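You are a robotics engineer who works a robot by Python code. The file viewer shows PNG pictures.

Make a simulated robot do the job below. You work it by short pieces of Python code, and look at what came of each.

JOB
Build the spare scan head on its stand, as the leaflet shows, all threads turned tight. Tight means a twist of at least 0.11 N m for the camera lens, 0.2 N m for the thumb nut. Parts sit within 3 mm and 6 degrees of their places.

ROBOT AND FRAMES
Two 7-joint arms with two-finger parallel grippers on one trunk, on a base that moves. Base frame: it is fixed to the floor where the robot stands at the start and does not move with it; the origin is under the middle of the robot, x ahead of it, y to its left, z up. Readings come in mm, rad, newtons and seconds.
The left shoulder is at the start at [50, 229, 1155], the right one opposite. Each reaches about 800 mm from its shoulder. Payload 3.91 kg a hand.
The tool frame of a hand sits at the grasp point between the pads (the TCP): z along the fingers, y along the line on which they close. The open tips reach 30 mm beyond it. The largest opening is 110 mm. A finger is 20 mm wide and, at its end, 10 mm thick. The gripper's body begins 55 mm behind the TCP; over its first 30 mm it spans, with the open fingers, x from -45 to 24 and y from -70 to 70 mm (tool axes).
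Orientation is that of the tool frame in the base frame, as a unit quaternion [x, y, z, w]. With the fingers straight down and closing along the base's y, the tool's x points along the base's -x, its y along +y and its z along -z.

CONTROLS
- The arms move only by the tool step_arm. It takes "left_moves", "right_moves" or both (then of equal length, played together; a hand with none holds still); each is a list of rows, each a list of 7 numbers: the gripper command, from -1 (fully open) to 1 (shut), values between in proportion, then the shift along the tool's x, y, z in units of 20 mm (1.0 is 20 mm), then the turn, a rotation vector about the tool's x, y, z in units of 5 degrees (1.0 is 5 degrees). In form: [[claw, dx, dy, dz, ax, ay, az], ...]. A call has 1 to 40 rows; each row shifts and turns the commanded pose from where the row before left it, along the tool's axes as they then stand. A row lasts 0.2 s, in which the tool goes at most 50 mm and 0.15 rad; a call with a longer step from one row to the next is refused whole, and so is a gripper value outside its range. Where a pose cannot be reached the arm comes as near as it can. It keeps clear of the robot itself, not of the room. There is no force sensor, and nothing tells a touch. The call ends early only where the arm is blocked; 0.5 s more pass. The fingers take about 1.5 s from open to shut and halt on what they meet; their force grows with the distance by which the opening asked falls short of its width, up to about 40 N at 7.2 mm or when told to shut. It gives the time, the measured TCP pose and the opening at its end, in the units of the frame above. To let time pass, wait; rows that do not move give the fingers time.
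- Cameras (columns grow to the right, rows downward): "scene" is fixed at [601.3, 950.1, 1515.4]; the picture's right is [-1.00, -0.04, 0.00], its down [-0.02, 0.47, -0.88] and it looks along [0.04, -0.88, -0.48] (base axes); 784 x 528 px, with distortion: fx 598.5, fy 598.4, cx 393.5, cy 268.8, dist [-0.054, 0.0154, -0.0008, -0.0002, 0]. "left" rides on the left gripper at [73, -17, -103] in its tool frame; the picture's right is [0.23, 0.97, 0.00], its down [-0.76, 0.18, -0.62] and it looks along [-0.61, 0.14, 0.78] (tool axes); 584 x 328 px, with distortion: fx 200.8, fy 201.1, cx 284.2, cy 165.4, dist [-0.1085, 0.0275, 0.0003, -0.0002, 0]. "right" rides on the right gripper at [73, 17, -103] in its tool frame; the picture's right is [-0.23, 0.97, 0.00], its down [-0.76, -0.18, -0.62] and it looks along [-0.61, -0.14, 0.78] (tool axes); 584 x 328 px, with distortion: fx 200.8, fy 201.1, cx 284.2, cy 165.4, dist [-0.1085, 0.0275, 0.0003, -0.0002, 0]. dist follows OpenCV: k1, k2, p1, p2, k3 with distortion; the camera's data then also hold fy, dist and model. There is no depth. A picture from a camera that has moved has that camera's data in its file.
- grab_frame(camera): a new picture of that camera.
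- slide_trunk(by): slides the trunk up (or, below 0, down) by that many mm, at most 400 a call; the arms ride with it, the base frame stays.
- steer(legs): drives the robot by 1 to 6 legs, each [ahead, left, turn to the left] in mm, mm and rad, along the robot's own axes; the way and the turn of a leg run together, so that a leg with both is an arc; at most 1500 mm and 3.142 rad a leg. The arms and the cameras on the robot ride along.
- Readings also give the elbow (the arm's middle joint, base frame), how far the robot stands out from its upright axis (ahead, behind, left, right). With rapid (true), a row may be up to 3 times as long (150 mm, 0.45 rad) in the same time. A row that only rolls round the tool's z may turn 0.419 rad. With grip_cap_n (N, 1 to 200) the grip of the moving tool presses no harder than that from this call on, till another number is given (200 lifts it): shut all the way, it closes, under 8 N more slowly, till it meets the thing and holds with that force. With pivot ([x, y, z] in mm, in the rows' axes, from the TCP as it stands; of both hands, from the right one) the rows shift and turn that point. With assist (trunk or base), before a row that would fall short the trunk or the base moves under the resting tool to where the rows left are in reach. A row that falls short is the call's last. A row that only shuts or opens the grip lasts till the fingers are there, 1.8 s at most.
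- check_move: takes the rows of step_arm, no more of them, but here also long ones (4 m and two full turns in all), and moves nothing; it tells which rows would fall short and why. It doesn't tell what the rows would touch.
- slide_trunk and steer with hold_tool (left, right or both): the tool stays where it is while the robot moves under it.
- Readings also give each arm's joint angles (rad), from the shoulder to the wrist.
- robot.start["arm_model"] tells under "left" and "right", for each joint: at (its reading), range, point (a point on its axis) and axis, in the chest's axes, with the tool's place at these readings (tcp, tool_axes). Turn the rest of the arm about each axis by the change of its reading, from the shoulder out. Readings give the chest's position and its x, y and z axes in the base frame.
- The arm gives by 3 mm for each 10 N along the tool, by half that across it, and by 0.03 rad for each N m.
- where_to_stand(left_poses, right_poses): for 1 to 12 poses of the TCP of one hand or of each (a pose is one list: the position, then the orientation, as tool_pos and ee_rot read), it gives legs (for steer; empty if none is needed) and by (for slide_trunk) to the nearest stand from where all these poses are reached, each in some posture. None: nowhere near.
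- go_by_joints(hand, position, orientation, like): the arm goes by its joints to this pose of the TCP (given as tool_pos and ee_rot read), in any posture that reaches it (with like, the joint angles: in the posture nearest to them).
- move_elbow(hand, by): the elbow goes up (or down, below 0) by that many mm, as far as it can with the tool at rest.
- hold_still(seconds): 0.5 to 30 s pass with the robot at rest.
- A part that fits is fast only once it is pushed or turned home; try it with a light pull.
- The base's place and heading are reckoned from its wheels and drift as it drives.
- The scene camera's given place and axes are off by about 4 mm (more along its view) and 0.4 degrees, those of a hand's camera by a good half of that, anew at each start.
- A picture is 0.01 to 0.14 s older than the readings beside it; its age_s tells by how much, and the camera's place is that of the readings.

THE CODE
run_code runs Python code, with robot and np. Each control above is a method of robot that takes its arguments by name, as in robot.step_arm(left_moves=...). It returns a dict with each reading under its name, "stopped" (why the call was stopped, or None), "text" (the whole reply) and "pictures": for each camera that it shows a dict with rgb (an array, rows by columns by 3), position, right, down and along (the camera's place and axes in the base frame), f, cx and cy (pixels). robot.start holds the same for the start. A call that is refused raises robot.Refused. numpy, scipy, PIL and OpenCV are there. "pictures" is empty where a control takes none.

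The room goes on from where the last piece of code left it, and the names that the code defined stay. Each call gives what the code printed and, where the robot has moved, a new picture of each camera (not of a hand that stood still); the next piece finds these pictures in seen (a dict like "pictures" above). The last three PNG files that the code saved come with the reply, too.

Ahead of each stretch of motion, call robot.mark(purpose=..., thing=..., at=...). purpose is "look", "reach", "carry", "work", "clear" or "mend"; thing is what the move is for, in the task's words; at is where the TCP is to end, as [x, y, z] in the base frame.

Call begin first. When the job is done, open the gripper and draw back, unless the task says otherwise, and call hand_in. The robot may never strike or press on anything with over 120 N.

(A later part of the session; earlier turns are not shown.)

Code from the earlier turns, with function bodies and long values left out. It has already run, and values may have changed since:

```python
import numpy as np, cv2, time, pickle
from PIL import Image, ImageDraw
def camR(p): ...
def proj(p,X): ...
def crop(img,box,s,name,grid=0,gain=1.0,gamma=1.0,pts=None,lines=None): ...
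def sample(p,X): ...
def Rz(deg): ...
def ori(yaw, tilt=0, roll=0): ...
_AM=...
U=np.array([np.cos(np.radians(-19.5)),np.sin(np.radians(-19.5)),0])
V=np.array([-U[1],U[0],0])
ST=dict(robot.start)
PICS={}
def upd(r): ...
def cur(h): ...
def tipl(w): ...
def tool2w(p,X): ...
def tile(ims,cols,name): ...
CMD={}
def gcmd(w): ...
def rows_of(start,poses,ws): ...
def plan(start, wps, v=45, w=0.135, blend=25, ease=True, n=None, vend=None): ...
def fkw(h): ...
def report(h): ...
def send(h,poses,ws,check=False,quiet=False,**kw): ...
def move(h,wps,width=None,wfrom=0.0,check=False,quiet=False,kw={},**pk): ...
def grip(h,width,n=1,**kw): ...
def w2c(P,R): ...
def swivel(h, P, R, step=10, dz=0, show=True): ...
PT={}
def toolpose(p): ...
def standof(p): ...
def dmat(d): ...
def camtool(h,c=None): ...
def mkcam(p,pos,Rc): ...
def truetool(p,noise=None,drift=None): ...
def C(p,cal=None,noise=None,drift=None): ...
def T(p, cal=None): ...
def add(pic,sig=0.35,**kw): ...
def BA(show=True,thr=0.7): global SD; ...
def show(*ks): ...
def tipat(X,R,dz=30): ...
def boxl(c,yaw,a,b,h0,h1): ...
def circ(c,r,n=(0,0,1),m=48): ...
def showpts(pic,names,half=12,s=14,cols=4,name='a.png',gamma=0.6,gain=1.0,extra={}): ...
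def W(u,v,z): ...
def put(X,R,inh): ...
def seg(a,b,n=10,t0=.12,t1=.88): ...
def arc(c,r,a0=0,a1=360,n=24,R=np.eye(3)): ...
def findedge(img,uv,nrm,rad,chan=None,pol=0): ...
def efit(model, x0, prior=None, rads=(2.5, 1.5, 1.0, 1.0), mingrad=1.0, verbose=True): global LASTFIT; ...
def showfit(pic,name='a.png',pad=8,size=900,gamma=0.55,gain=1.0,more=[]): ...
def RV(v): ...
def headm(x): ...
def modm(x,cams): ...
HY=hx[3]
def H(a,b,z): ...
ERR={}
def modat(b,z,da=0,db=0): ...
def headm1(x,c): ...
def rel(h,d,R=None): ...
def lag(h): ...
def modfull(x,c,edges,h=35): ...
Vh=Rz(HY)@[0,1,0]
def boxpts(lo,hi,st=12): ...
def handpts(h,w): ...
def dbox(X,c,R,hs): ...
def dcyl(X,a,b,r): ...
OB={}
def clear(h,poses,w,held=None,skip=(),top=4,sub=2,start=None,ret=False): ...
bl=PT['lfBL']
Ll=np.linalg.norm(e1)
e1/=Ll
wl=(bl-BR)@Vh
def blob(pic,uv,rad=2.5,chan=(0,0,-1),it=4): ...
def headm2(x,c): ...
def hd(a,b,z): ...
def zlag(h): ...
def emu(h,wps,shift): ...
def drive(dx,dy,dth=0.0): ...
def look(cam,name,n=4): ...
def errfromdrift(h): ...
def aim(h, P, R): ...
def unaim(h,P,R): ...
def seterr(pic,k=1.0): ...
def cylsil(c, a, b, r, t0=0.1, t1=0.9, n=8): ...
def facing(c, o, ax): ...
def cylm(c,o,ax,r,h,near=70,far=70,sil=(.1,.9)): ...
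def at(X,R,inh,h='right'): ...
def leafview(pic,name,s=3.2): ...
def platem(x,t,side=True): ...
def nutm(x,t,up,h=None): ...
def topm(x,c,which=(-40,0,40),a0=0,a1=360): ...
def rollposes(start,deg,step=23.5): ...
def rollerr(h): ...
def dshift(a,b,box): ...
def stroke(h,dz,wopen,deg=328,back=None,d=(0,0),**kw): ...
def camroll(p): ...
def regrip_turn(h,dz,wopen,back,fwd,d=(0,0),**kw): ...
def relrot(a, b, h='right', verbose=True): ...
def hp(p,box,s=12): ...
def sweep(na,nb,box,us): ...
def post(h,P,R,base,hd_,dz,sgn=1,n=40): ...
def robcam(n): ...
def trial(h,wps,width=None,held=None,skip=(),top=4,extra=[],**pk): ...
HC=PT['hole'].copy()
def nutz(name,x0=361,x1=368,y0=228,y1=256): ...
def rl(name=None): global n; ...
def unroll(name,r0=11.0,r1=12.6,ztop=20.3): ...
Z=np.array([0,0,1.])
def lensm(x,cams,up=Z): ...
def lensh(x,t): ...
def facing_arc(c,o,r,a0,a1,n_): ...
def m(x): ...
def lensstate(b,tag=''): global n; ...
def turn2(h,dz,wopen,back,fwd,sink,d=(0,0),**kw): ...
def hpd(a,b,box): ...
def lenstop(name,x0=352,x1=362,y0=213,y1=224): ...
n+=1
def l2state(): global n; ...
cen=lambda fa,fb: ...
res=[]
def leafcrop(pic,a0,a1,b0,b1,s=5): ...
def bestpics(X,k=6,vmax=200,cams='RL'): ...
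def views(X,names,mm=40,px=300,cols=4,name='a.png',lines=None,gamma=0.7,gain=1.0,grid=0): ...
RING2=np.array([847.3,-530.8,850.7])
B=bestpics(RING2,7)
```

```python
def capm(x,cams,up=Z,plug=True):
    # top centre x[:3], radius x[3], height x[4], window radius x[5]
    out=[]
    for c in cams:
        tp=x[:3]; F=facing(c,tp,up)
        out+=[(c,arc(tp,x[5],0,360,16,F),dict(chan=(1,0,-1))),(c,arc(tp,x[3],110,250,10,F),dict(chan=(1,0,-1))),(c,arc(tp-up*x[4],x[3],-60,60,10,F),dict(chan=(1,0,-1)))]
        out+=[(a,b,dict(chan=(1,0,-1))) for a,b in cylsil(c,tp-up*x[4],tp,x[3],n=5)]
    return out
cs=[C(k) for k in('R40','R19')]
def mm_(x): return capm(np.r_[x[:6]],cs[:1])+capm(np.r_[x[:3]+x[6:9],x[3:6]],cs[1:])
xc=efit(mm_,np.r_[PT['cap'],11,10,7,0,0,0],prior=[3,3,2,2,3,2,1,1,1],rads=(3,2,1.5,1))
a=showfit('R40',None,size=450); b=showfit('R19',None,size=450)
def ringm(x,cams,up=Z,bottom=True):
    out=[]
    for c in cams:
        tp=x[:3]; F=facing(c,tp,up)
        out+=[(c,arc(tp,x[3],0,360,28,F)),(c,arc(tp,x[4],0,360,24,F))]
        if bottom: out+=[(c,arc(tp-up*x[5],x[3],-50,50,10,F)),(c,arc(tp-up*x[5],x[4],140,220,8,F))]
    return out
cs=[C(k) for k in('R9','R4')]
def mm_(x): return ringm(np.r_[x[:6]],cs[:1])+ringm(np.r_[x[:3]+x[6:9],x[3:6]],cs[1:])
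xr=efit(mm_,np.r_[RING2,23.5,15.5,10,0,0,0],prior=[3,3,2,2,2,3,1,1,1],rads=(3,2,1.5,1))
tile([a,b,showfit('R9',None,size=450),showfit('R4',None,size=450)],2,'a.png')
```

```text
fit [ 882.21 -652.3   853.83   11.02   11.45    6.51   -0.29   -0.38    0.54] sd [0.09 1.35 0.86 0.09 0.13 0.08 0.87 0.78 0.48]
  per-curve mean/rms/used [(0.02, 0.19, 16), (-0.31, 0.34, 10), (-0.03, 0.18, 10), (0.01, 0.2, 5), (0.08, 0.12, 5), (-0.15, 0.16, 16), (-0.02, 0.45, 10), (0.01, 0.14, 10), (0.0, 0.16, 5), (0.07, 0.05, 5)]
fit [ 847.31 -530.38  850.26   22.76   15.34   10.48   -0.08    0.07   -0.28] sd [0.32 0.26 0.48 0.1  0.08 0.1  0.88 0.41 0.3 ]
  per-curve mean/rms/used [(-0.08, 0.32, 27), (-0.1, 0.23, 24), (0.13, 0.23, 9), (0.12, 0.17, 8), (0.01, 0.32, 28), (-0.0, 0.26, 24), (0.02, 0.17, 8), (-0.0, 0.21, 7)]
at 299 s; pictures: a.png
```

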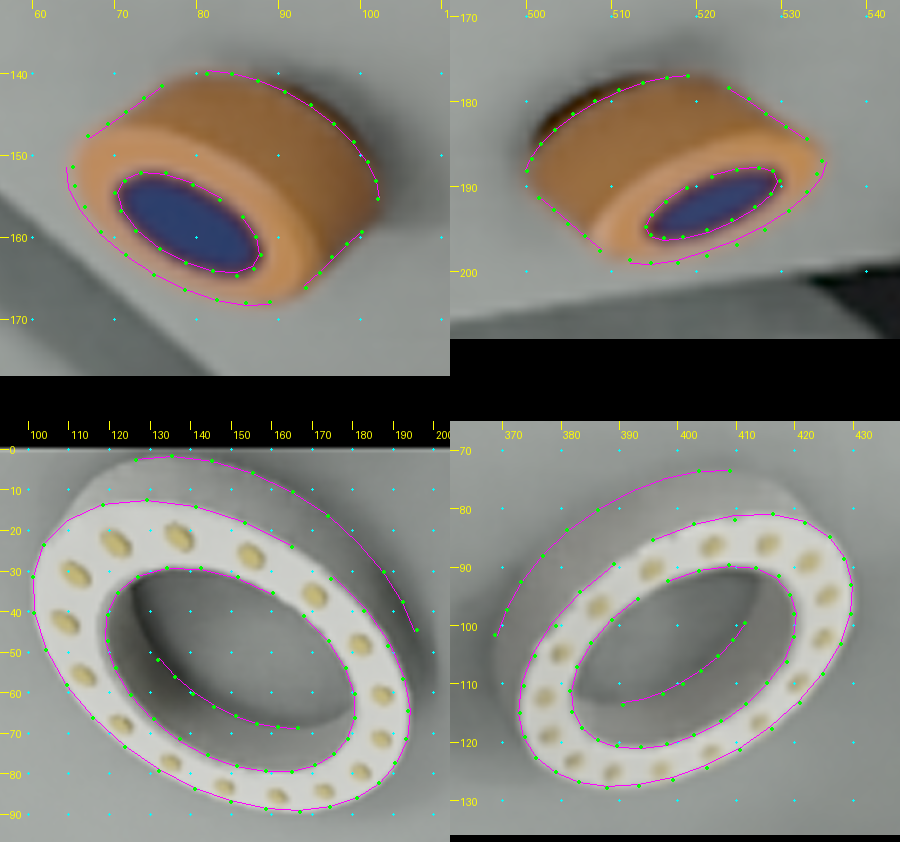

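```python
OB['lensR']=lambda X:dcyl(X,H(0,-40,19),H(0,-40,52),15)
CAP=np.array([882.1,-652.4,854.2]); 
for tl in(5,8):
    Rc=ori(-28,tl); G=tipat(CAP+[0,0,-8.6],Rc)
    P0=unaim('right',*CMD['right'])[0]
    wps=[rel('right',[0,0,45]),aim('right',P0+(G[0]-P0)*[.35,.4,0]+[0,0,45],ori(200)),aim('right',G[0]-U*70+V*60+[0,0,170],ori(300,tl)),aim('right',G[0]+[0,0,25],Rc)]
    print(tl); trial('right',wps+[aim('right',*G)],40,top=6,w=0.25,skip=('lensR',))
```

```text
5
clearance: [('table', (6.7, 20, 'tip')), ('studs', (30.8, 1, 'tip')), ('wall', (31.7, 20, 'box')), ('mod1', (34.1, 1, 'tip')), ('lens1', (42.5, 1, 'tip')), ('ledge', (48.4, 20, 'tip'))]
20 rows: every row is in reach
8
clearance: [('table', (6.2, 20, 'tip')), ('studs', (30.8, 1, 'tip')), ('mod1', (34.1, 1, 'tip')), ('wall', (36.4, 20, 'box')), ('lens1', (42.5, 1, 'tip')), ('ledge', (48.5, 20, 'tip'))]
20 rows: every row is in reach
at 299 s; pictures: scene
```

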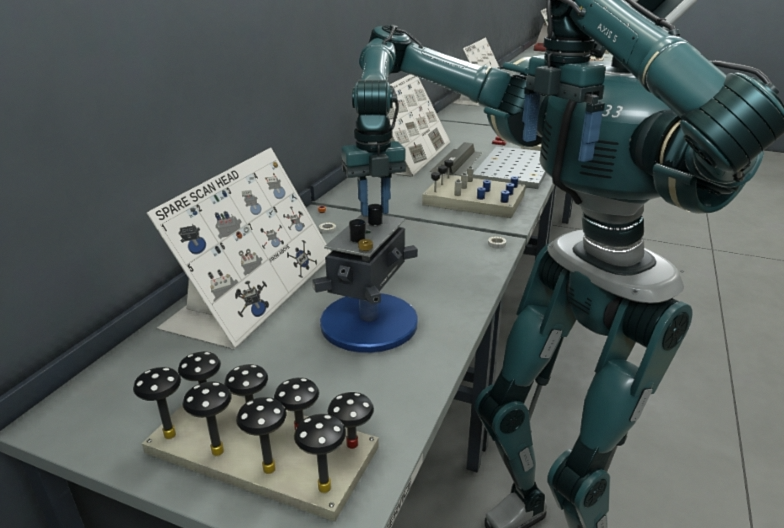

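```python
tl=6; Rc=ori(-28,tl); G=tipat(CAP+[0,0,-8.6],Rc)
wps=[rel('right',[0,0,45]),aim('right',P0+(G[0]-P0)*[.35,.4,0]+[0,0,45],ori(200)),aim('right',G[0]-U*70+V*60+[0,0,170],ori(300,tl)),aim('right',G[0]+[0,0,25],Rc)]
robot.mark(purpose='clear',thing='second camera lens',at=[float(x) for x in wps[0][0]])
grip('right',40,quiet=True)
robot.mark(purpose='reach',thing='orange cap',at=[float(x) for x in G[0]])
move('right',wps,40,w=0.25,blend=18,kw=dict(rapid=True))
n+=1; p=look('right',f'R{n}',3); c=C(p); print(n,c['P']-G[0])
x=efit(lambda x:capm(x,[c]),np.r_[CAP,11,11.5,6.5],prior=[4,4,.5,.1,.2,.1],rads=(5,3,1.5,1)); showfit(p['name'],'a.png',size=600)
```

```text
right t=304.0 P=[ 882.5 -643.3  898.7] err=[-1.71  1.7  -0.44] rot_err(deg,tool)=[0.09 0.08 0.03] fk-cmd=[-2.34  0.73  0.77] w=39.9 q=[ 1.51  1.42 -2.25  0.76 -1.03  0.98 -2.85] elbow=[602.9, -562.4, 1218.4] chest=[212.8, -182.4, 1235.8] stopped=None
91 [ 0.5   0.7  23.26]
fit [ 882.98 -651.95  854.22   11.     11.31    6.62] sd [0.24 0.2  0.47 0.07 0.26 0.07]
  per-curve mean/rms/used [(0.02, 0.15, 16), (-0.31, 0.2, 10), (0.01, 0.17, 10), (-0.31, 0.0, 5), (0.29, 0.17, 5)]
at 304 s; pictures: scene, right, a.png
```

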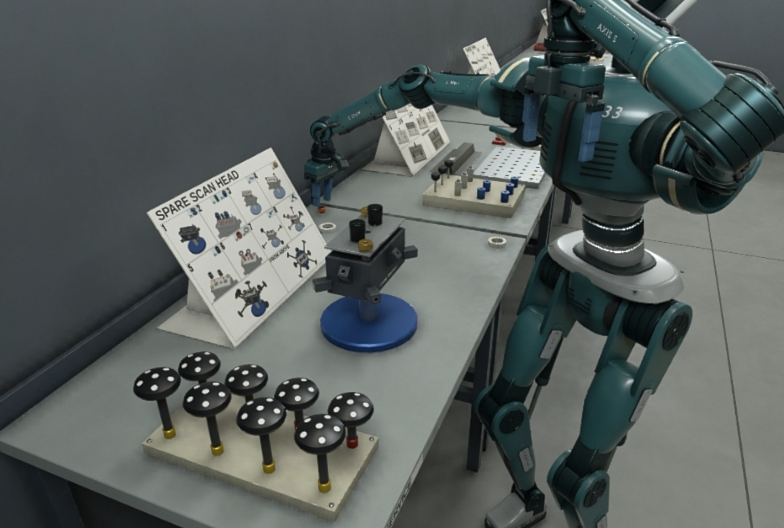

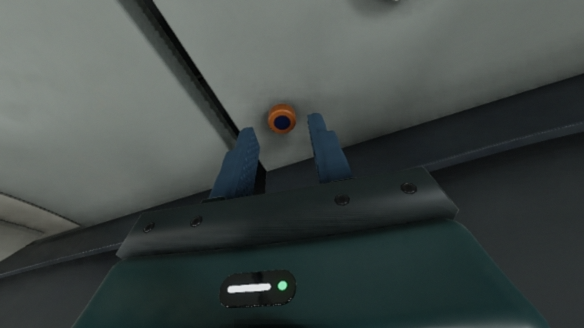

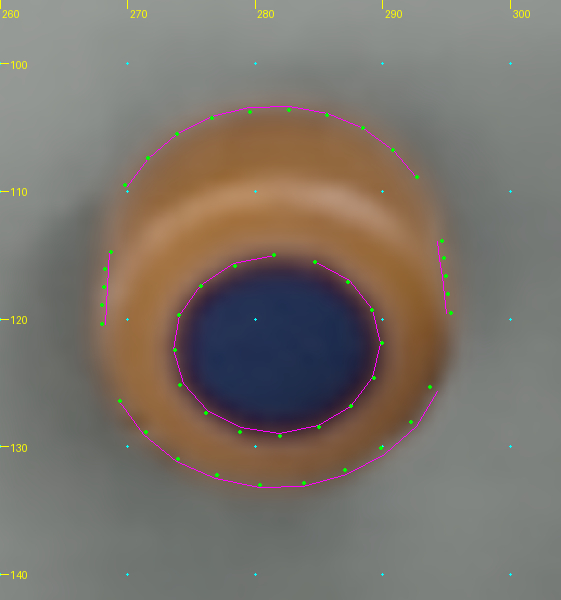

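```python
G=tipat(x[:3]+[0,0,-8.6],Rc); d=G[0]-c['P']; print(d)
move('right',[rel('right',d-[0,0,0.4])],40,v=16,quiet=True)
grip('right',0,grip_cap_n=30)
n+=1; p=look('right',f'R{n}',3); c=C(p); t=T(p); upc=c['R'].T@Z; print(n,c['P']-G[0],upc)
def caph(x,t): return capm(np.r_[x[:3],11,11.3,6.62],[t],upc)[:3]
xcap=efit(lambda x:caph(x,t),c['R'].T@(x[:3]-c['P']),prior=[2,2,.5],rads=(3,2,1.5,1)); showfit(p['name'],'a.png',size=600)
```

```text
[  0.37  -0.25 -23.24]
right t=305.9 P=[ 883.9 -644.3  875.7] err=[-0.68  0.95  0.21] rot_err(deg,tool)=[ 0.06 -0.03  0.04] fk-cmd=[ 0.37 -0.24  1.7 ] w=21.4 q=[ 1.28  1.35 -2.16  0.65 -0.87  0.93 -2.93] elbow=[617.3, -546.7, 1203.4] chest=[214.9, -182.1, 1242.2] stopped=None
92 [-0.14 -0.82 -0.33] [-0.11 -0.   -0.99]
fit [ 0.01 -0.06 21.26] sd [0.23 0.09 0.46]
  per-curve mean/rms/used [(0.19, 0.22, 16), (-0.47, 0.21, 10), (0.05, 0.24, 10)]
at 306 s; pictures: scene, right, a.png
```

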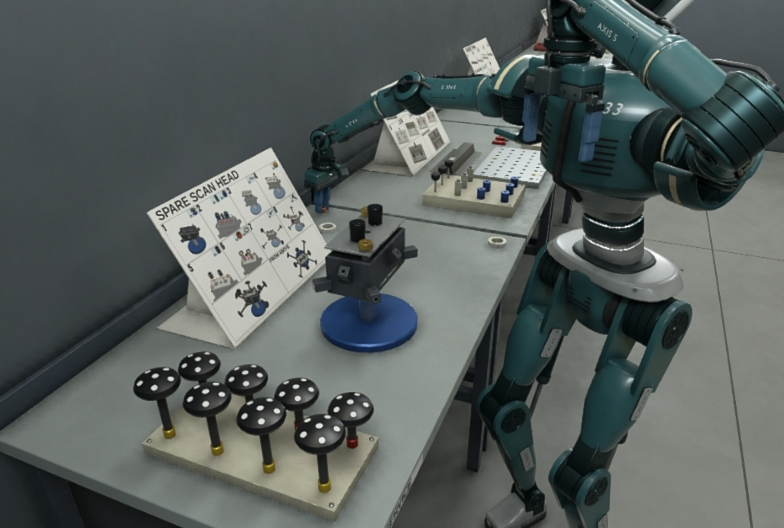

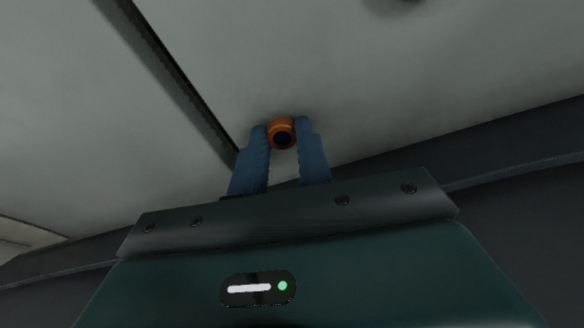

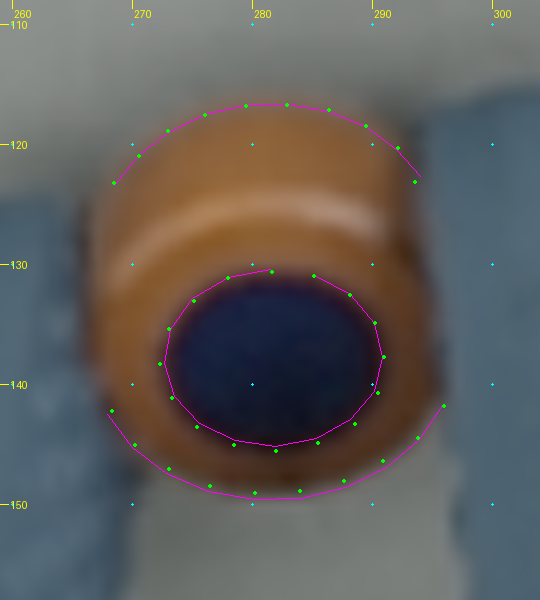

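```python
Rh=ori(55,6); held=np.concatenate([arc(xcap-upc*z,11,n=12) for z in(0,11.4)]+[arc(xcap-upc*14.5,8,n=8)])
seat=H(0,0,19+11.4); 
wps=[rel('right',[0,0,35]),at(CAP+[-90,110,190],ori(-20,6),xcap),at(H(0,-60,130),ori(40,6),xcap),at(seat+[0,0,65],Rh,xcap),at(seat+[0,0,22],Rh,xcap)]
ok=trial('right',wps+[at(seat,Rh,xcap)],22,held,top=7,blend=15)
if ok:
    robot.mark(purpose='carry',thing='orange cap',at=[float(x) for x in seat-Rh@xcap])
    move('right',wps,blend=15)
    n+=1; p=look('right',f'R{n}',3); q=look('scene',f'S{n}',4); c=C(p); t=T(p); free=zlag('right'); print(n,free,c['P']+c['R']@xcap-seat)
    xcap2=efit(lambda x:caph(x,t),xcap,prior=[2,2,.5],rads=(2,1.5,1))
    crop(p,(240,60,330,160),9,'a.png',gamma=0.7,lines=[l[1] for l in LASTFIT]+[proj(c,arc(H(0,0,19),8.5,n=48))])
```

```text
clearance: [('mod1', (-4.9, 20, 'held')), ('lensR', (11.1, 20, 'finger')), ('lens1', (12.6, 20, 'tip')), ('table', (13.3, 1, 'held')), ('head', (15.1, 20, 'held')), ('wall', (33.4, 1, 'box')), ('studs', (41.5, 20, 'finger'))]
20 rows: every row is in reach
right t=310.1 P=[ 692.3  -71.8 1101.2] err=[ 0.2  -1.01  1.5 ] rot_err(deg,tool)=[ 0.13 -0.15  0.07] fk-cmd=[0.92 0.45 1.3 ] w=21.4 q=[ 1.68  0.8  -1.56  1.87 -1.54  1.55 -2.44] elbow=[690.8, -384.0, 1270.1] chest=[214.5, -181.4, 1244.5] stopped=None
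93 [ 0.56 -0.28  1.4 ] [ 1.11 -0.76 21.84]
fit [ 0.24  0.05 21.11] sd [0.22 0.09 0.42]
  per-curve mean/rms/used [(0.3, 0.21, 16), (-0.19, 0.26, 10), (-0.0, 0.3, 10)]
at 310 s; pictures: scene, right, a.png
```

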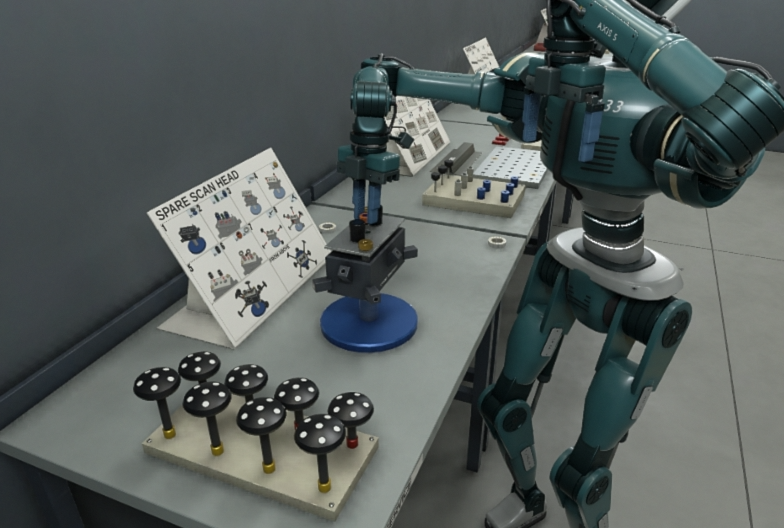

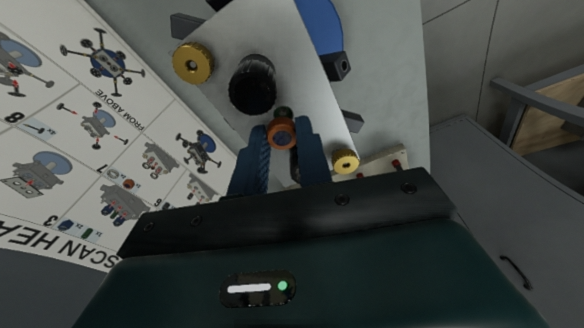

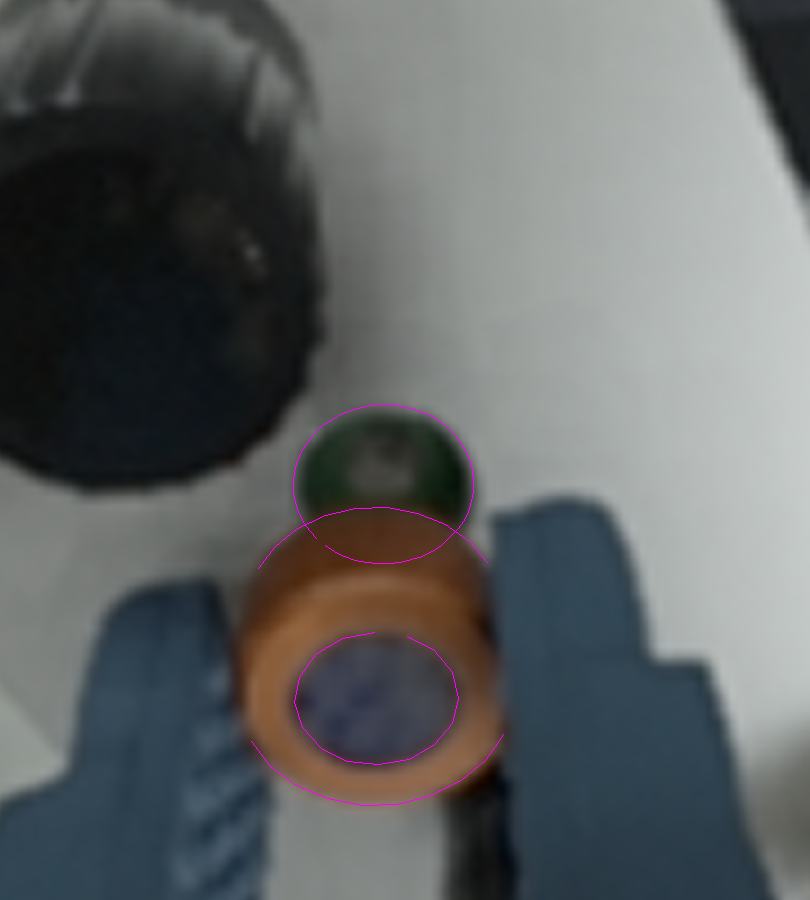

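```python
def headtop(x,c,hole=True,nuts=(1,-1),lens=()):
    o=x[:3]; R=Rz(x[3]); out=[]
    if hole: out.append((c,arc(o+[0,0,19],8.5,-95,95,16,facing(c,o,Z))))
    for s in nuts: out.append((c,arc(o+R@[30*s,-70*s,33],x[4],100,260,12,facing(c,o+R@[30*s,-70*s,33],Z)),dict(chan=(1,0,-1))))
    return out
y=efit(lambda x:headtop(x,c),np.r_[HC,HY,12],prior=[2,2,1,.4,.3])
y2=efit(lambda x:headtop(x,c,nuts=()),np.r_[HC,HY,12],prior=[2,2,.3,.4,.3]); showfit(p['name'],'a.png',size=500)
cp=c['P']+c['R']@((xcap+xcap2)/2)
for yy in(y,y2): print(yy[:3]+[0,0,30.4]-cp)
```

```text
fit [ 693.19  -73.02 1028.4   -19.2    12.3 ] sd [0.09 0.07 0.2  0.07 0.11]
  per-curve mean/rms/used [(0.05, 0.18, 16), (-0.01, 0.12, 12), (0.13, 0.15, 12)]
fit [ 693.6   -72.84 1027.45  -19.05   12.  ] sd [0.14 0.13 0.3  0.4  0.3 ]
  per-curve mean/rms/used [(0.0, 0.11, 16)]
[ -1.04   1.19 -20.96]
[ -0.63   1.37 -21.91]
at 310 s; pictures: a.png
```

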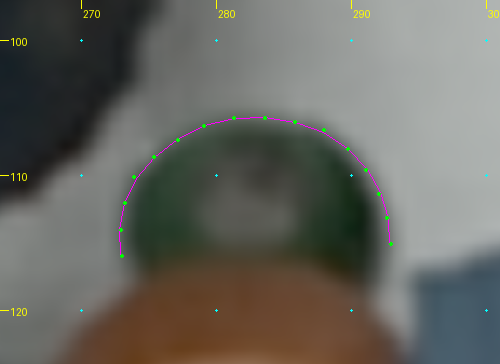

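```python
d=np.array([-0.8,1.3,0.])
robot.mark(purpose='work',thing='orange cap',at=[float(x) for x in CMD['right'][0]+d+[0,0,-21.4]])
z0=CMD['right'][0][2]
ps=[rel('right',d*k+[0,0,-z]) for k,z in((.5,5),(1,11),(1,15.5),(1,18),(1,20),(1,22),(1,23.5))]
send('right',ps,[0]*len(ps),quiet=True)
def capstate():
    global n
    n+=1; p=look('right',f'R{n}',3); q=look('scene',f'S{n}',4); c=C(p); t=T(p)
    xx=efit(lambda x:caph(x,t),xcap,prior=[2,2,.5],rads=(2,1.5,1),verbose=False)
    yy=efit(lambda x:headtop(x,c,hole=False),y,prior=[1,1,1,.1,.02],verbose=False)
    print(n,'lag',zlag('right')-free,'cmd dz',CMD['right'][0][2]-z0,'cap in hand',xx,'cap - seat',c['P']+c['R']@xx-(yy[:3]+[0,0,30.4]),'P',c['P'],'w',ST['right_width']); return p,q
p,q=capstate(); crop(p,(240,80,330,160),9,'a.png',gamma=0.7)
uv=proj(C('S0'),H(0,0,25)); crop(q,(uv[0]-25,uv[1]-25,uv[0]+25,uv[1]+20),14,'b.png',gamma=0.7,grid=5)
```

```text
94 lag [-0.22 -0.48  2.35] cmd dz -23.5 cap in hand [ 0.26 -0.01 21.07] cap - seat [ 0.81 -0.42 -0.57] P [ 693.2   -76.05 1079.73] w 21.4
at 312 s; pictures: scene, right, a.png, b.png
```

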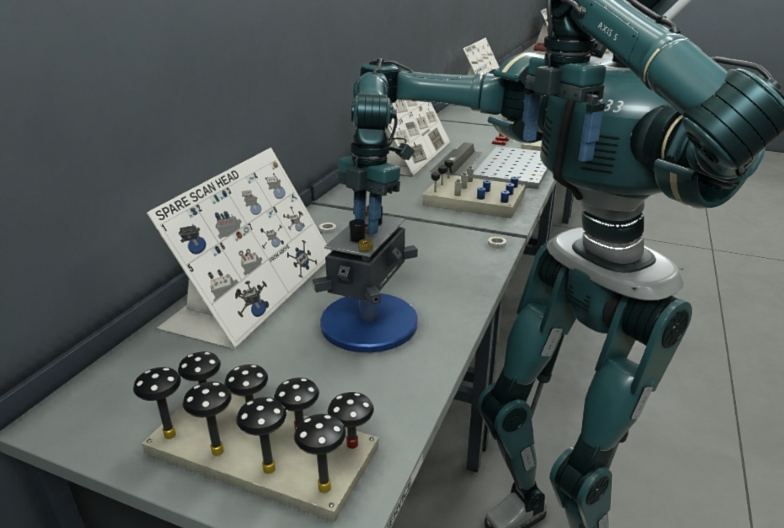

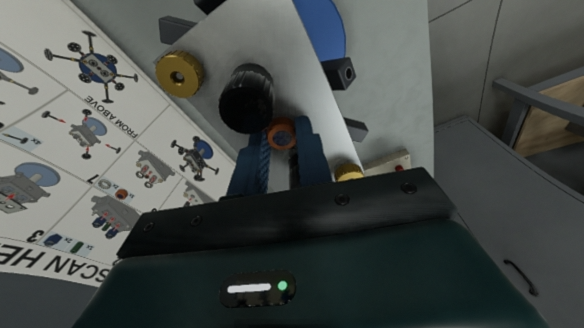

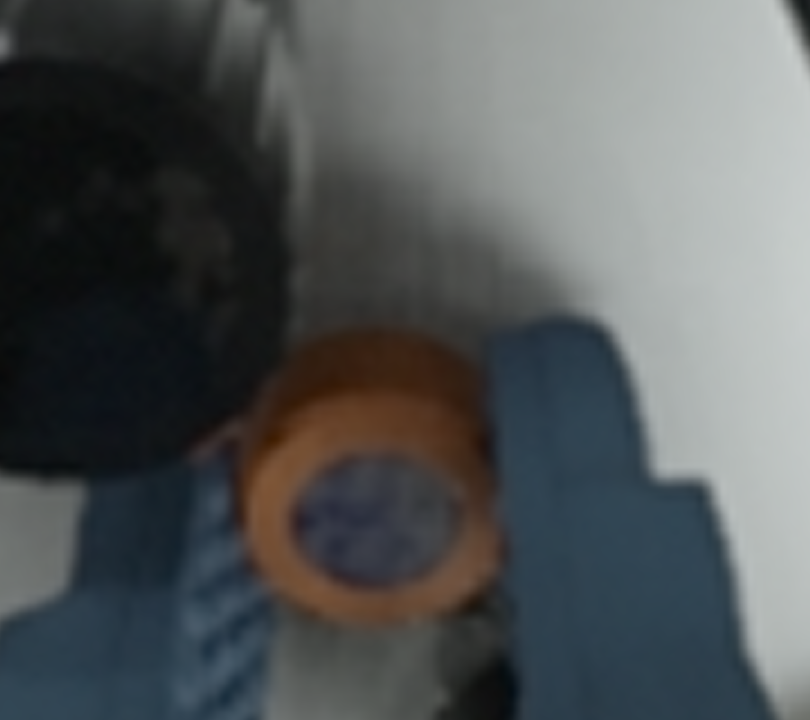

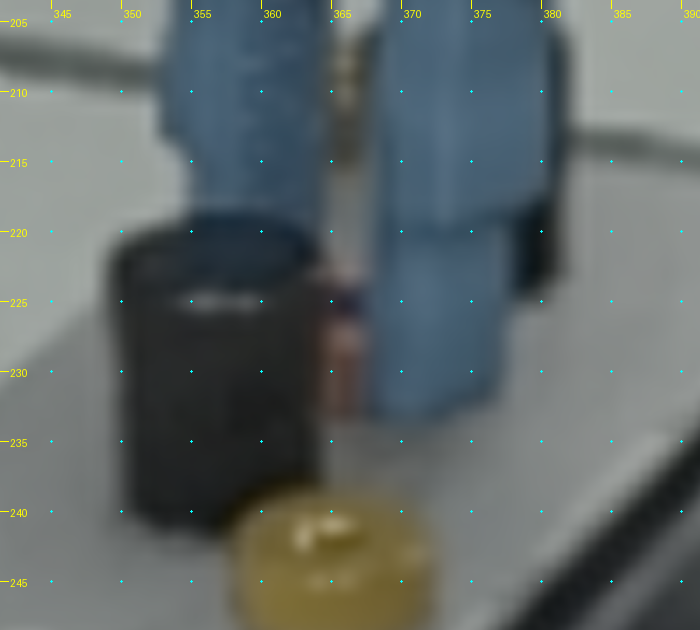

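```python
robot.mark(purpose='work',thing='orange cap',at=[float(x) for x in CMD['right'][0]])
ps=[rel('right',[0,0,-2]),rel('right',[0,0,-4])]; send('right',ps,[0]*2,quiet=True); p,q=capstate()
ps=[rel('right',[0,0,4]),rel('right',[0,0,7.7])]; send('right',ps,[0]*2,quiet=True); p,q=capstate()
print(dshift('R94','R95',(150,40,215,105)),dshift('R94','R96',(150,40,215,105)))
print(dshift('S94','S95',(352,190,382,216)),dshift('S94','S96',(352,190,382,216)))
```

```text
95 lag [-0.76 -1.24  6.68] cmd dz -27.5 cap in hand [ 0.29  0.05 21.03] cap - seat [-1.03 -0.05  1.71] P [ 691.7   -75.87 1080.4 ] w 21.4
96 lag [-0.92 -0.52 -1.27] cmd dz -19.799999999999955 cap in hand [ 0.27  0.08 21.09] cap - seat [ 0.26 -0.22  0.05] P [ 692.06  -76.   1080.63] w 21.4
(array([0.2 , 0.05], dtype=float32), 0.9906) (array([-0.02, -0.04], dtype=float32), 0.9988)
(array([ 0.18, -0.09], dtype=float32), 0.9926) (array([ 0.04, -0.01], dtype=float32), 0.9983)
at 313 s; pictures: scene
```

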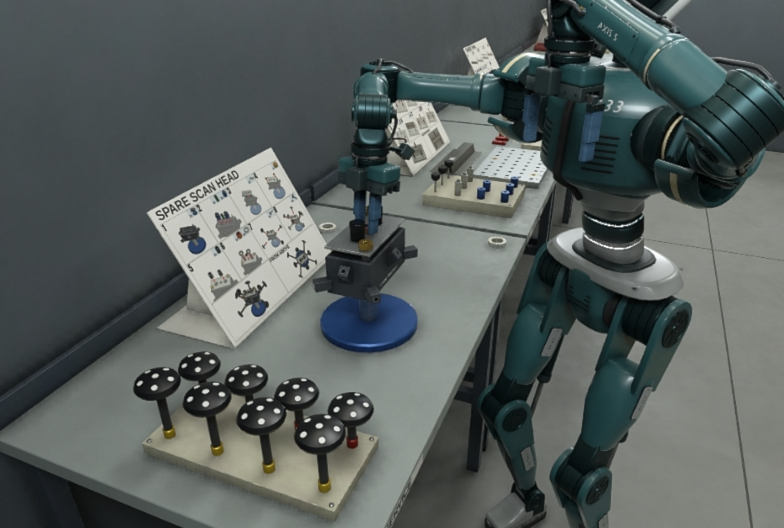

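```python
OB['cap']=lambda X:dcyl(X,H(0,0,19),H(0,0,31),11)
RING2=np.array([847.3,-530.4,850.3]); Rr=ori(-5); G=tipat(RING2+[0,0,-8.0],Rr)
P0=unaim('right',*CMD['right'])[0]
wps=[rel('right',[0,0,52]),aim('right',P0+(G[0]-P0)*[.3,.4,0]+[0,0,50],ori(35)),aim('right',G[0]-U*40+V*20+[0,0,120],ori(5)),aim('right',G[0]+[0,0,25],Rr)]
ok=trial('right',wps+[aim('right',*G)],64,top=6,skip=('cap',),blend=15)
if ok:
    robot.mark(purpose='clear',thing='orange cap',at=[float(x) for x in wps[0][0]])
    s=rel('right',[0,0,-1.0]); send('right',[s,s],[0,32],quiet=True)
    robot.mark(purpose='reach',thing='ring light',at=[float(x) for x in G[0]])
    move('right',wps,64,wfrom=0.2,blend=15)
    n+=1; p=look('right',f'R{n}',3); q=look('scene',f'S{n}',6); c=C(p); print(n,c['P']-G[0])
    x=efit(lambda x:ringm(x,[c]),np.r_[RING2,22.8,15.35,10.5],prior=[4,4,.5,.1,.1,.2],rads=(4,3,1.5,1)); showfit(p['name'],'a.png',size=600)
    crop(q,(uv[0]-25,uv[1]-25,uv[0]+25,uv[1]+20),14,'b.png',gamma=0.7,grid=5)
```

```text
clearance: [('table', (4.3, 16, 'tip')), ('mod1', (13.9, 1, 'tip')), ('lensR', (19.2, 1, 'tip')), ('lens1', (20.1, 1, 'tip')), ('head', (33.9, 1, 'tip')), ('studs', (36.0, 1, 'tip'))]
16 rows: every row is in reach
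right t=317.2 P=[ 851.7 -524.2  894.9] err=[ 0.51  0.54 -1.1 ] rot_err(deg,tool)=[-0.34  0.01 -0.18] fk-cmd=[-0.15 -0.78 -2.27] w=64.6 q=[ 1.3   1.49 -1.83  1.2  -1.37  1.07 -2.81] elbow=[589.8, -575.4, 1225.5] chest=[213.8, -181.8, 1242.0] stopped=None
97 [ 1.3  -0.78 22.  ]
fit [ 846.98 -530.14  850.12   22.74   15.39   10.12] sd [0.2  0.09 0.43 0.07 0.06 0.22]
  per-curve mean/rms/used [(0.03, 0.23, 27), (-0.03, 0.25, 24), (-0.05, 0.13, 10), (0.01, 0.07, 8)]
at 317 s; pictures: scene, right, a.png, b.png
```

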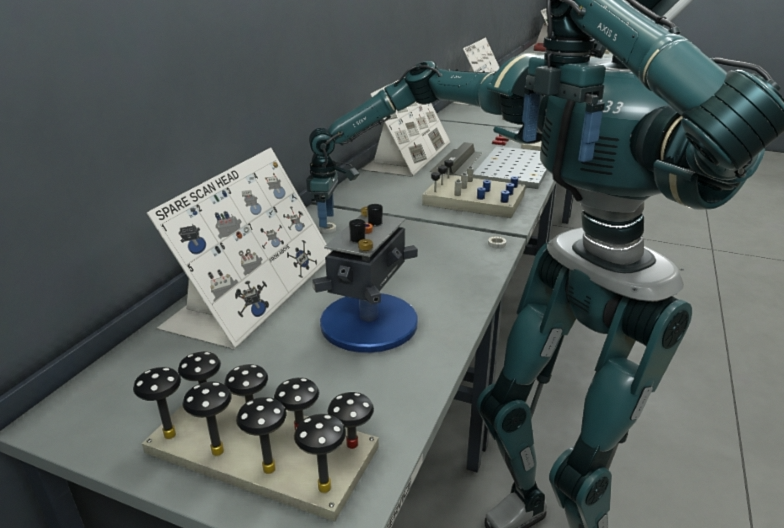

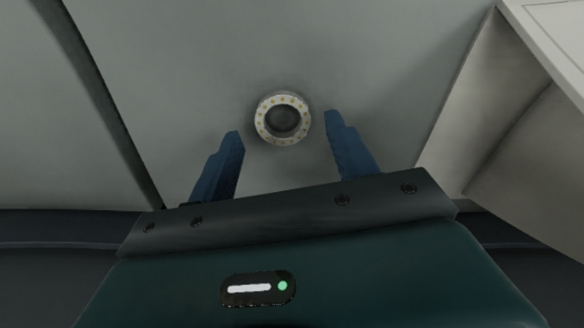

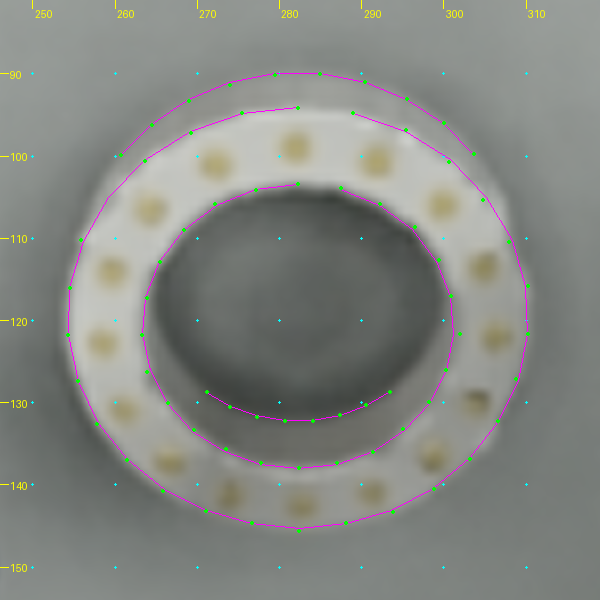

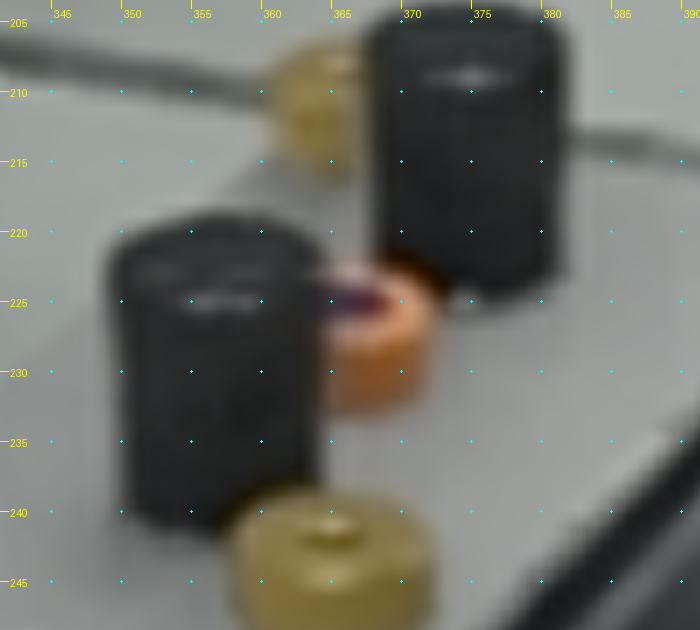

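```python
G=tipat(x[:3]+[0,0,-7.6],Rr); d=G[0]-c['P']; print(d)
move('right',[rel('right',d)],64,v=16,quiet=True)
grip('right',0,grip_cap_n=30)
n+=1; p=look('right',f'R{n}',3); c=C(p); t=T(p); upr=c['R'].T@Z; print(n,c['P']-G[0],upr)
def ringh(x,t,upv,bottom=True):
    F=facing(t,x[:3],upv); tp=x[:3]
    out=[(t,arc(tp,22.75,-55,55,12,F)),(t,arc(tp,22.75,135,225,10,F)),(t,arc(tp,15.38,0,360,24,F))]
    if bottom: out+=[(t,arc(tp-upv*10.2,22.75,-45,45,10,F)),(t,arc(tp-upv*10.2,15.38,140,220,8,F))]
    return out
xring=efit(lambda x:ringh(x,t,upr),c['R'].T@(x[:3]-c['P']),prior=[2,2,.8],rads=(3,2,1.5,1)); showfit(p['name'],'a.png',size=600)
```

```text
[ -1.62   1.04 -21.78]
right t=319.3 P=[ 848.  -523.3  874.5] err=[-1.57  0.4   0.28] rot_err(deg,tool)=[-0.34  0.13 -0.18] fk-cmd=[-0.96 -0.13 -1.89] w=44.1 q=[ 1.25  1.46 -1.85  1.17 -1.34  1.   -2.82] elbow=[594.5, -566.8, 1221.4] chest=[213.8, -181.8, 1242.0] stopped=None
98 [-1.53  0.9   1.36] [ 0.    0.01 -1.  ]
fit [-1.01  0.09 22.91] sd [0.12 0.06 0.25]
  per-curve mean/rms/used [(-0.03, 0.21, 11), (0.25, 0.21, 9), (-0.01, 0.21, 22), (0.01, 0.09, 10), (-0.19, 0.12, 8)]
at 319 s; pictures: scene, right, a.png
```

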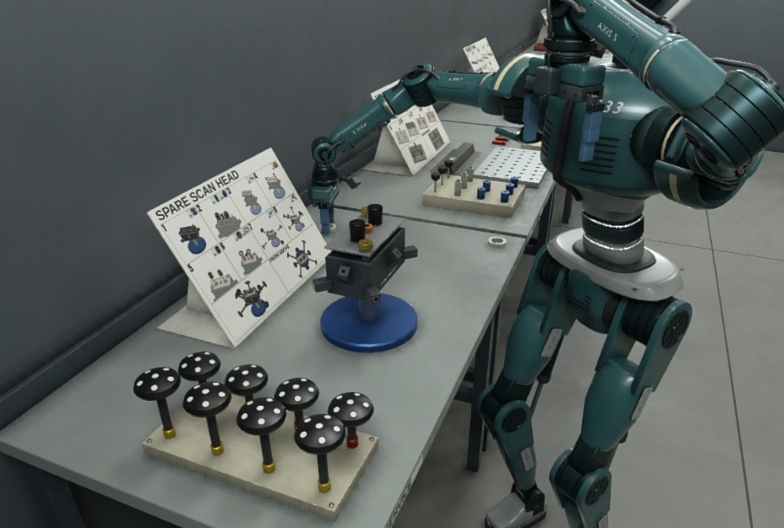

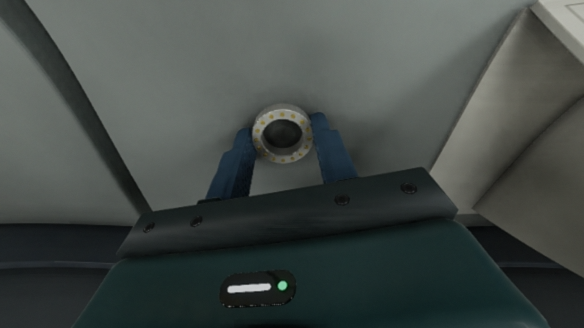

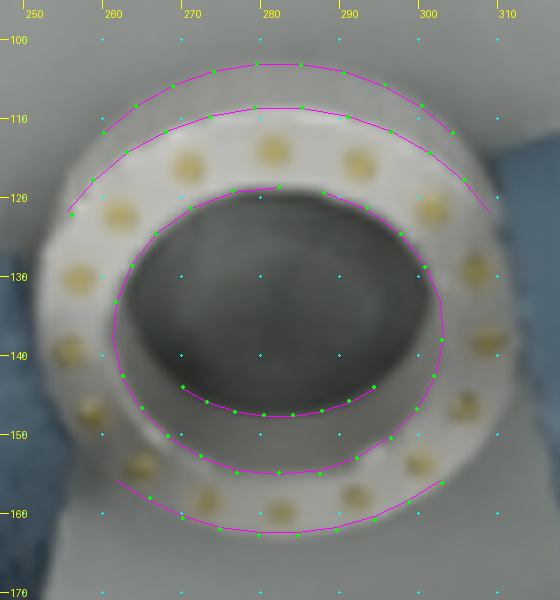

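```python
Rh=ori(71); held=np.concatenate([arc(xring+[0,0,z],22.8,n=16) for z in(0,10.2)])
ERR['right']=(np.array([-0.8,0.2,1.4]),np.eye(3))
hov=H(0,40,67.7)
wps=[rel('right',[0,0,35]),at(RING2+[-90,110,210],ori(15),xring),at(H(0,-40,125),ori(58),xring),at(hov+[0,0,25],Rh,xring),at(hov,Rh,xring)]
ok=trial('right',wps,46,held,top=7,blend=15)
if ok:
    robot.mark(purpose='carry',thing='ring light',at=[float(x) for x in H(0,40,29.2)-Rh@xring])
    move('right',wps,blend=15)
    n+=1; p=look('right',f'R{n}',3); q=look('scene',f'S{n}',4); c=C(p); t=T(p); free=zlag('right'); print(n,free,c['P']+c['R']@xring-hov)
    xring2=efit(lambda x:ringh(x,t,upr),xring,prior=[1,1,.5],rads=(1.5,1,1))
    crop(p,(235,60,335,175),8,'a.png',gamma=0.6,lines=[l[1] for l in LASTFIT]+[proj(c,arc(H(0,40,z),r,n=48)) for z,r in((19.5,14),(51.5,14.6))])
    crop(p,(235,60,335,175),8,'b.png',gamma=0.5)
```

```text
clearance: [('lens1', (9.5, 17, 'held')), ('table', (15.5, 1, 'held')), ('studs', (25.7, 17, 'held')), ('cap', (27.2, 17, 'held')), ('mod1', (37.5, 17, 'held')), ('lensR', (41.4, 16, 'held')), ('head', (57.5, 17, 'held'))]
17 rows: every row is in reach
right t=323.2 P=[ 703.8  -31.  1116.7] err=[-1.32  0.77  0.03] rot_err(deg,tool)=[-0.05 -0.32  0.11] fk-cmd=[-0.68 -0.95  0.51] w=44.1 q=[ 1.61  0.62 -1.42  1.62 -1.54  1.73 -2.79] elbow=[692.6, -328.2, 1257.4] chest=[212.5, -182.2, 1243.9] stopped=None
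99 [-1.   -0.09  0.27] [ 0.42 -0.01 -1.22]
fit [-1.03  0.26 22.41] sd [0.17 0.08 0.28]
  per-curve mean/rms/used [(-0.6, 0.26, 8), (0.1, 0.16, 10), (0.05, 0.35, 24), (0.4, 0.24, 8), (-0.01, 0.12, 8)]
at 323 s; pictures: scene, right, a.png, b.png
```

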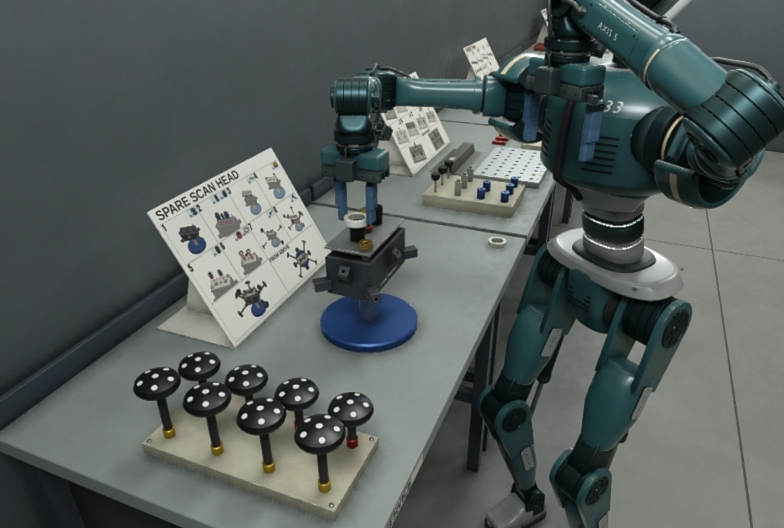

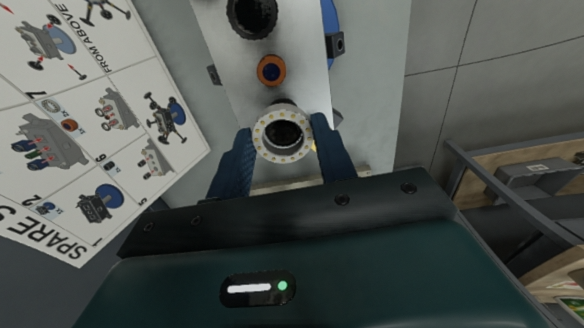

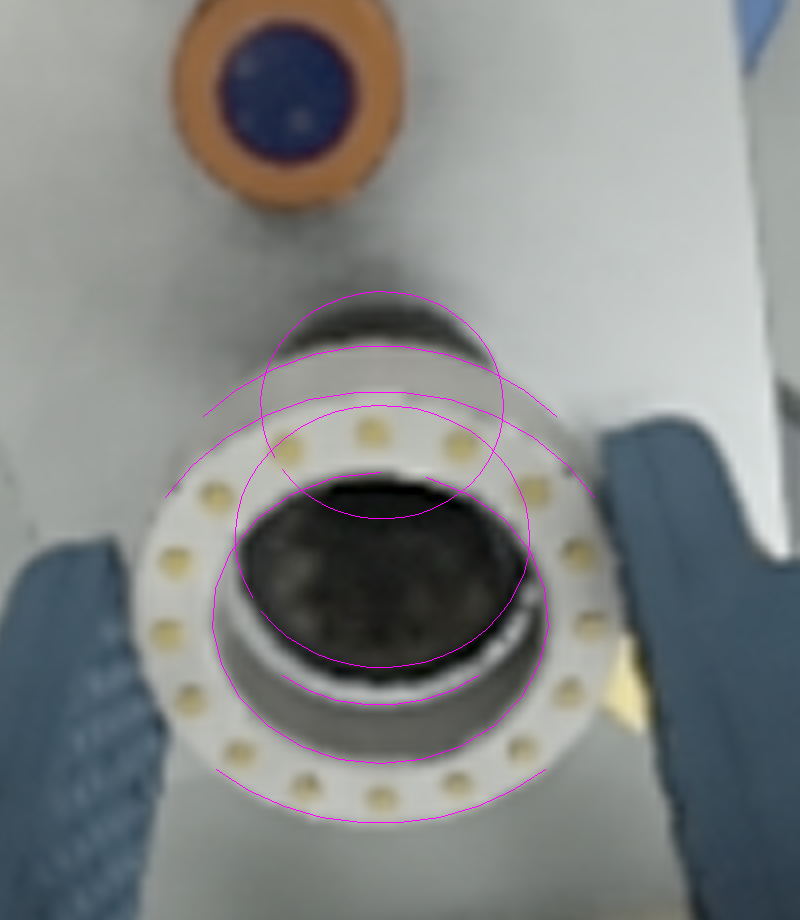

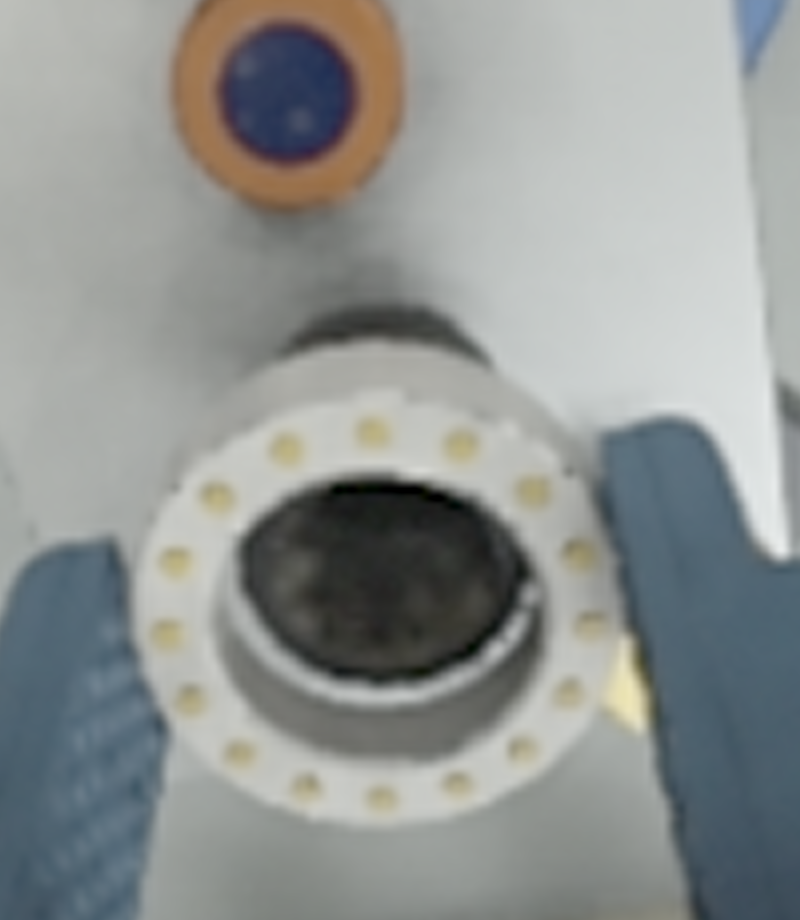

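```python
def headlens(x,c,b):
    o=x[:3]; R=Rz(x[3]); L=o+R@[0,b,0]; F=facing(c,L,Z); out=[]
    out+=[(c,arc(L+[0,0,x[4]-32.54],14.0,-40,40,10,F)),(c,arc(L+[0,0,x[4]],14.3,125,235,14,F))]
    K=o+[0,0,30.4]; Fk=facing(c,K,Z)
    out+=[(c,arc(K,6.62,0,360,16,Fk),dict(chan=(1,0,-1))),(c,arc(K,11,100,260,10,Fk),dict(chan=(1,0,-1)))]
    L2=o+R@[0,-b,0]; F2=facing(c,L2,Z); out+=[(c,arc(L2+[0,0,x[4]],14.3,100,260,14,F2))]
    return out
y=efit(lambda x:headlens(x,c,40),np.r_[HC+hd(0,1.5,0),HY,52.5],prior=[2,2,1,.4,.5],rads=(2.5,1.5,1,1)); showfit(p['name'],'a.png',size=800)
rc=c['P']+c['R']@(xring*.6+xring2*.4)
Lt=y[:3]+Rz(y[3])@[0,40,y[4]]; print(Lt-rc, c['R'].T@(Lt-rc))
y2=efit(lambda x:headlens(x,c,40)[:2],y,prior=[2,2,1,.01,.01]); Lt2=y2[:3]+Rz(y2[3])@[0,40,y2[4]]; print(Lt2-rc,c['R'].T@(Lt2-rc))
```

```text
fit [ 693.58  -72.64 1029.15  -19.13   52.61] sd [0.09 0.1  0.47 0.09 0.33]
  per-curve mean/rms/used [(0.54, 0.18, 10), (0.11, 0.14, 14), (0.1, 0.16, 16), (-0.21, 0.19, 10), (0.01, 0.3, 9)]
[  0.04   0.71 -12.38] [-0.58  0.18 12.39]
fit [ 692.92  -73.69 1031.19  -19.13   52.61] sd [0.17 0.22 0.43 0.01 0.01]
  per-curve mean/rms/used [(0.04, 0.2, 10), (-0.0, 0.16, 14)]
[ -0.62  -0.34 -10.35] [ 0.62  0.46 10.34]
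at 323 s; pictures: a.png
```

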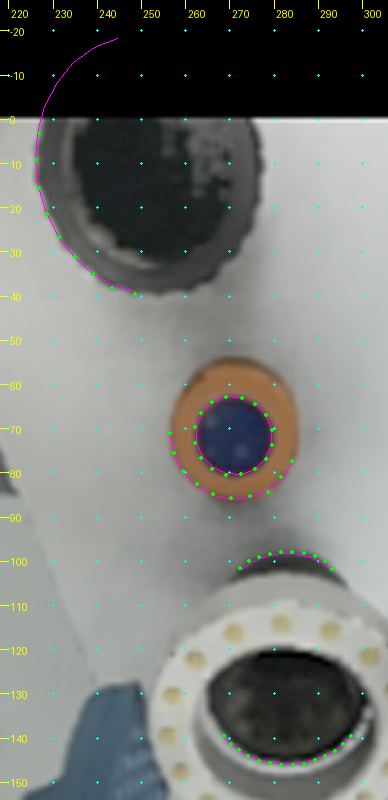

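```python
d=np.array([0.04,0.7,0.]); z0=CMD['right'][0][2]
robot.mark(purpose='work',thing='ring light',at=[float(x) for x in CMD['right'][0]+d+[0,0,-37.3]])
ps=[rel('right',d*k+[0,0,-z]) for k,z in((1,0.5),(1,2),(1,4),(1,6.5))]
send('right',ps,[0]*len(ps),quiet=True)
def ringstate():
    global n
    n+=1; p=look('right',f'R{n}',3); q=look('scene',f'S{n}',4); c=C(p); t=T(p)
    xx=efit(lambda x:ringh(x,t,upr,False)[:2],xring,prior=[1,1,.5],rads=(1.5,1,1),verbose=False)
    print(n,'lag',zlag('right')-free,'cmd dz',CMD['right'][0][2]-z0,'ring in hand',xx,'ring top in head',Rz(-HY)@(c['P']+c['R']@xring-HC),'w',ST['right_width']); return p,q
p,q=ringstate(); crop(p,(235,80,335,175),8,'a.png',gamma=0.6)
```

```text
100 lag [ 0.12 -0.51  0.08] cmd dz -6.5 ring in hand [-1.77 -0.09 23.25] ring top in head [ 0.36 39.91 60.3 ] w 44.1
at 324 s; pictures: scene, right, a.png
```

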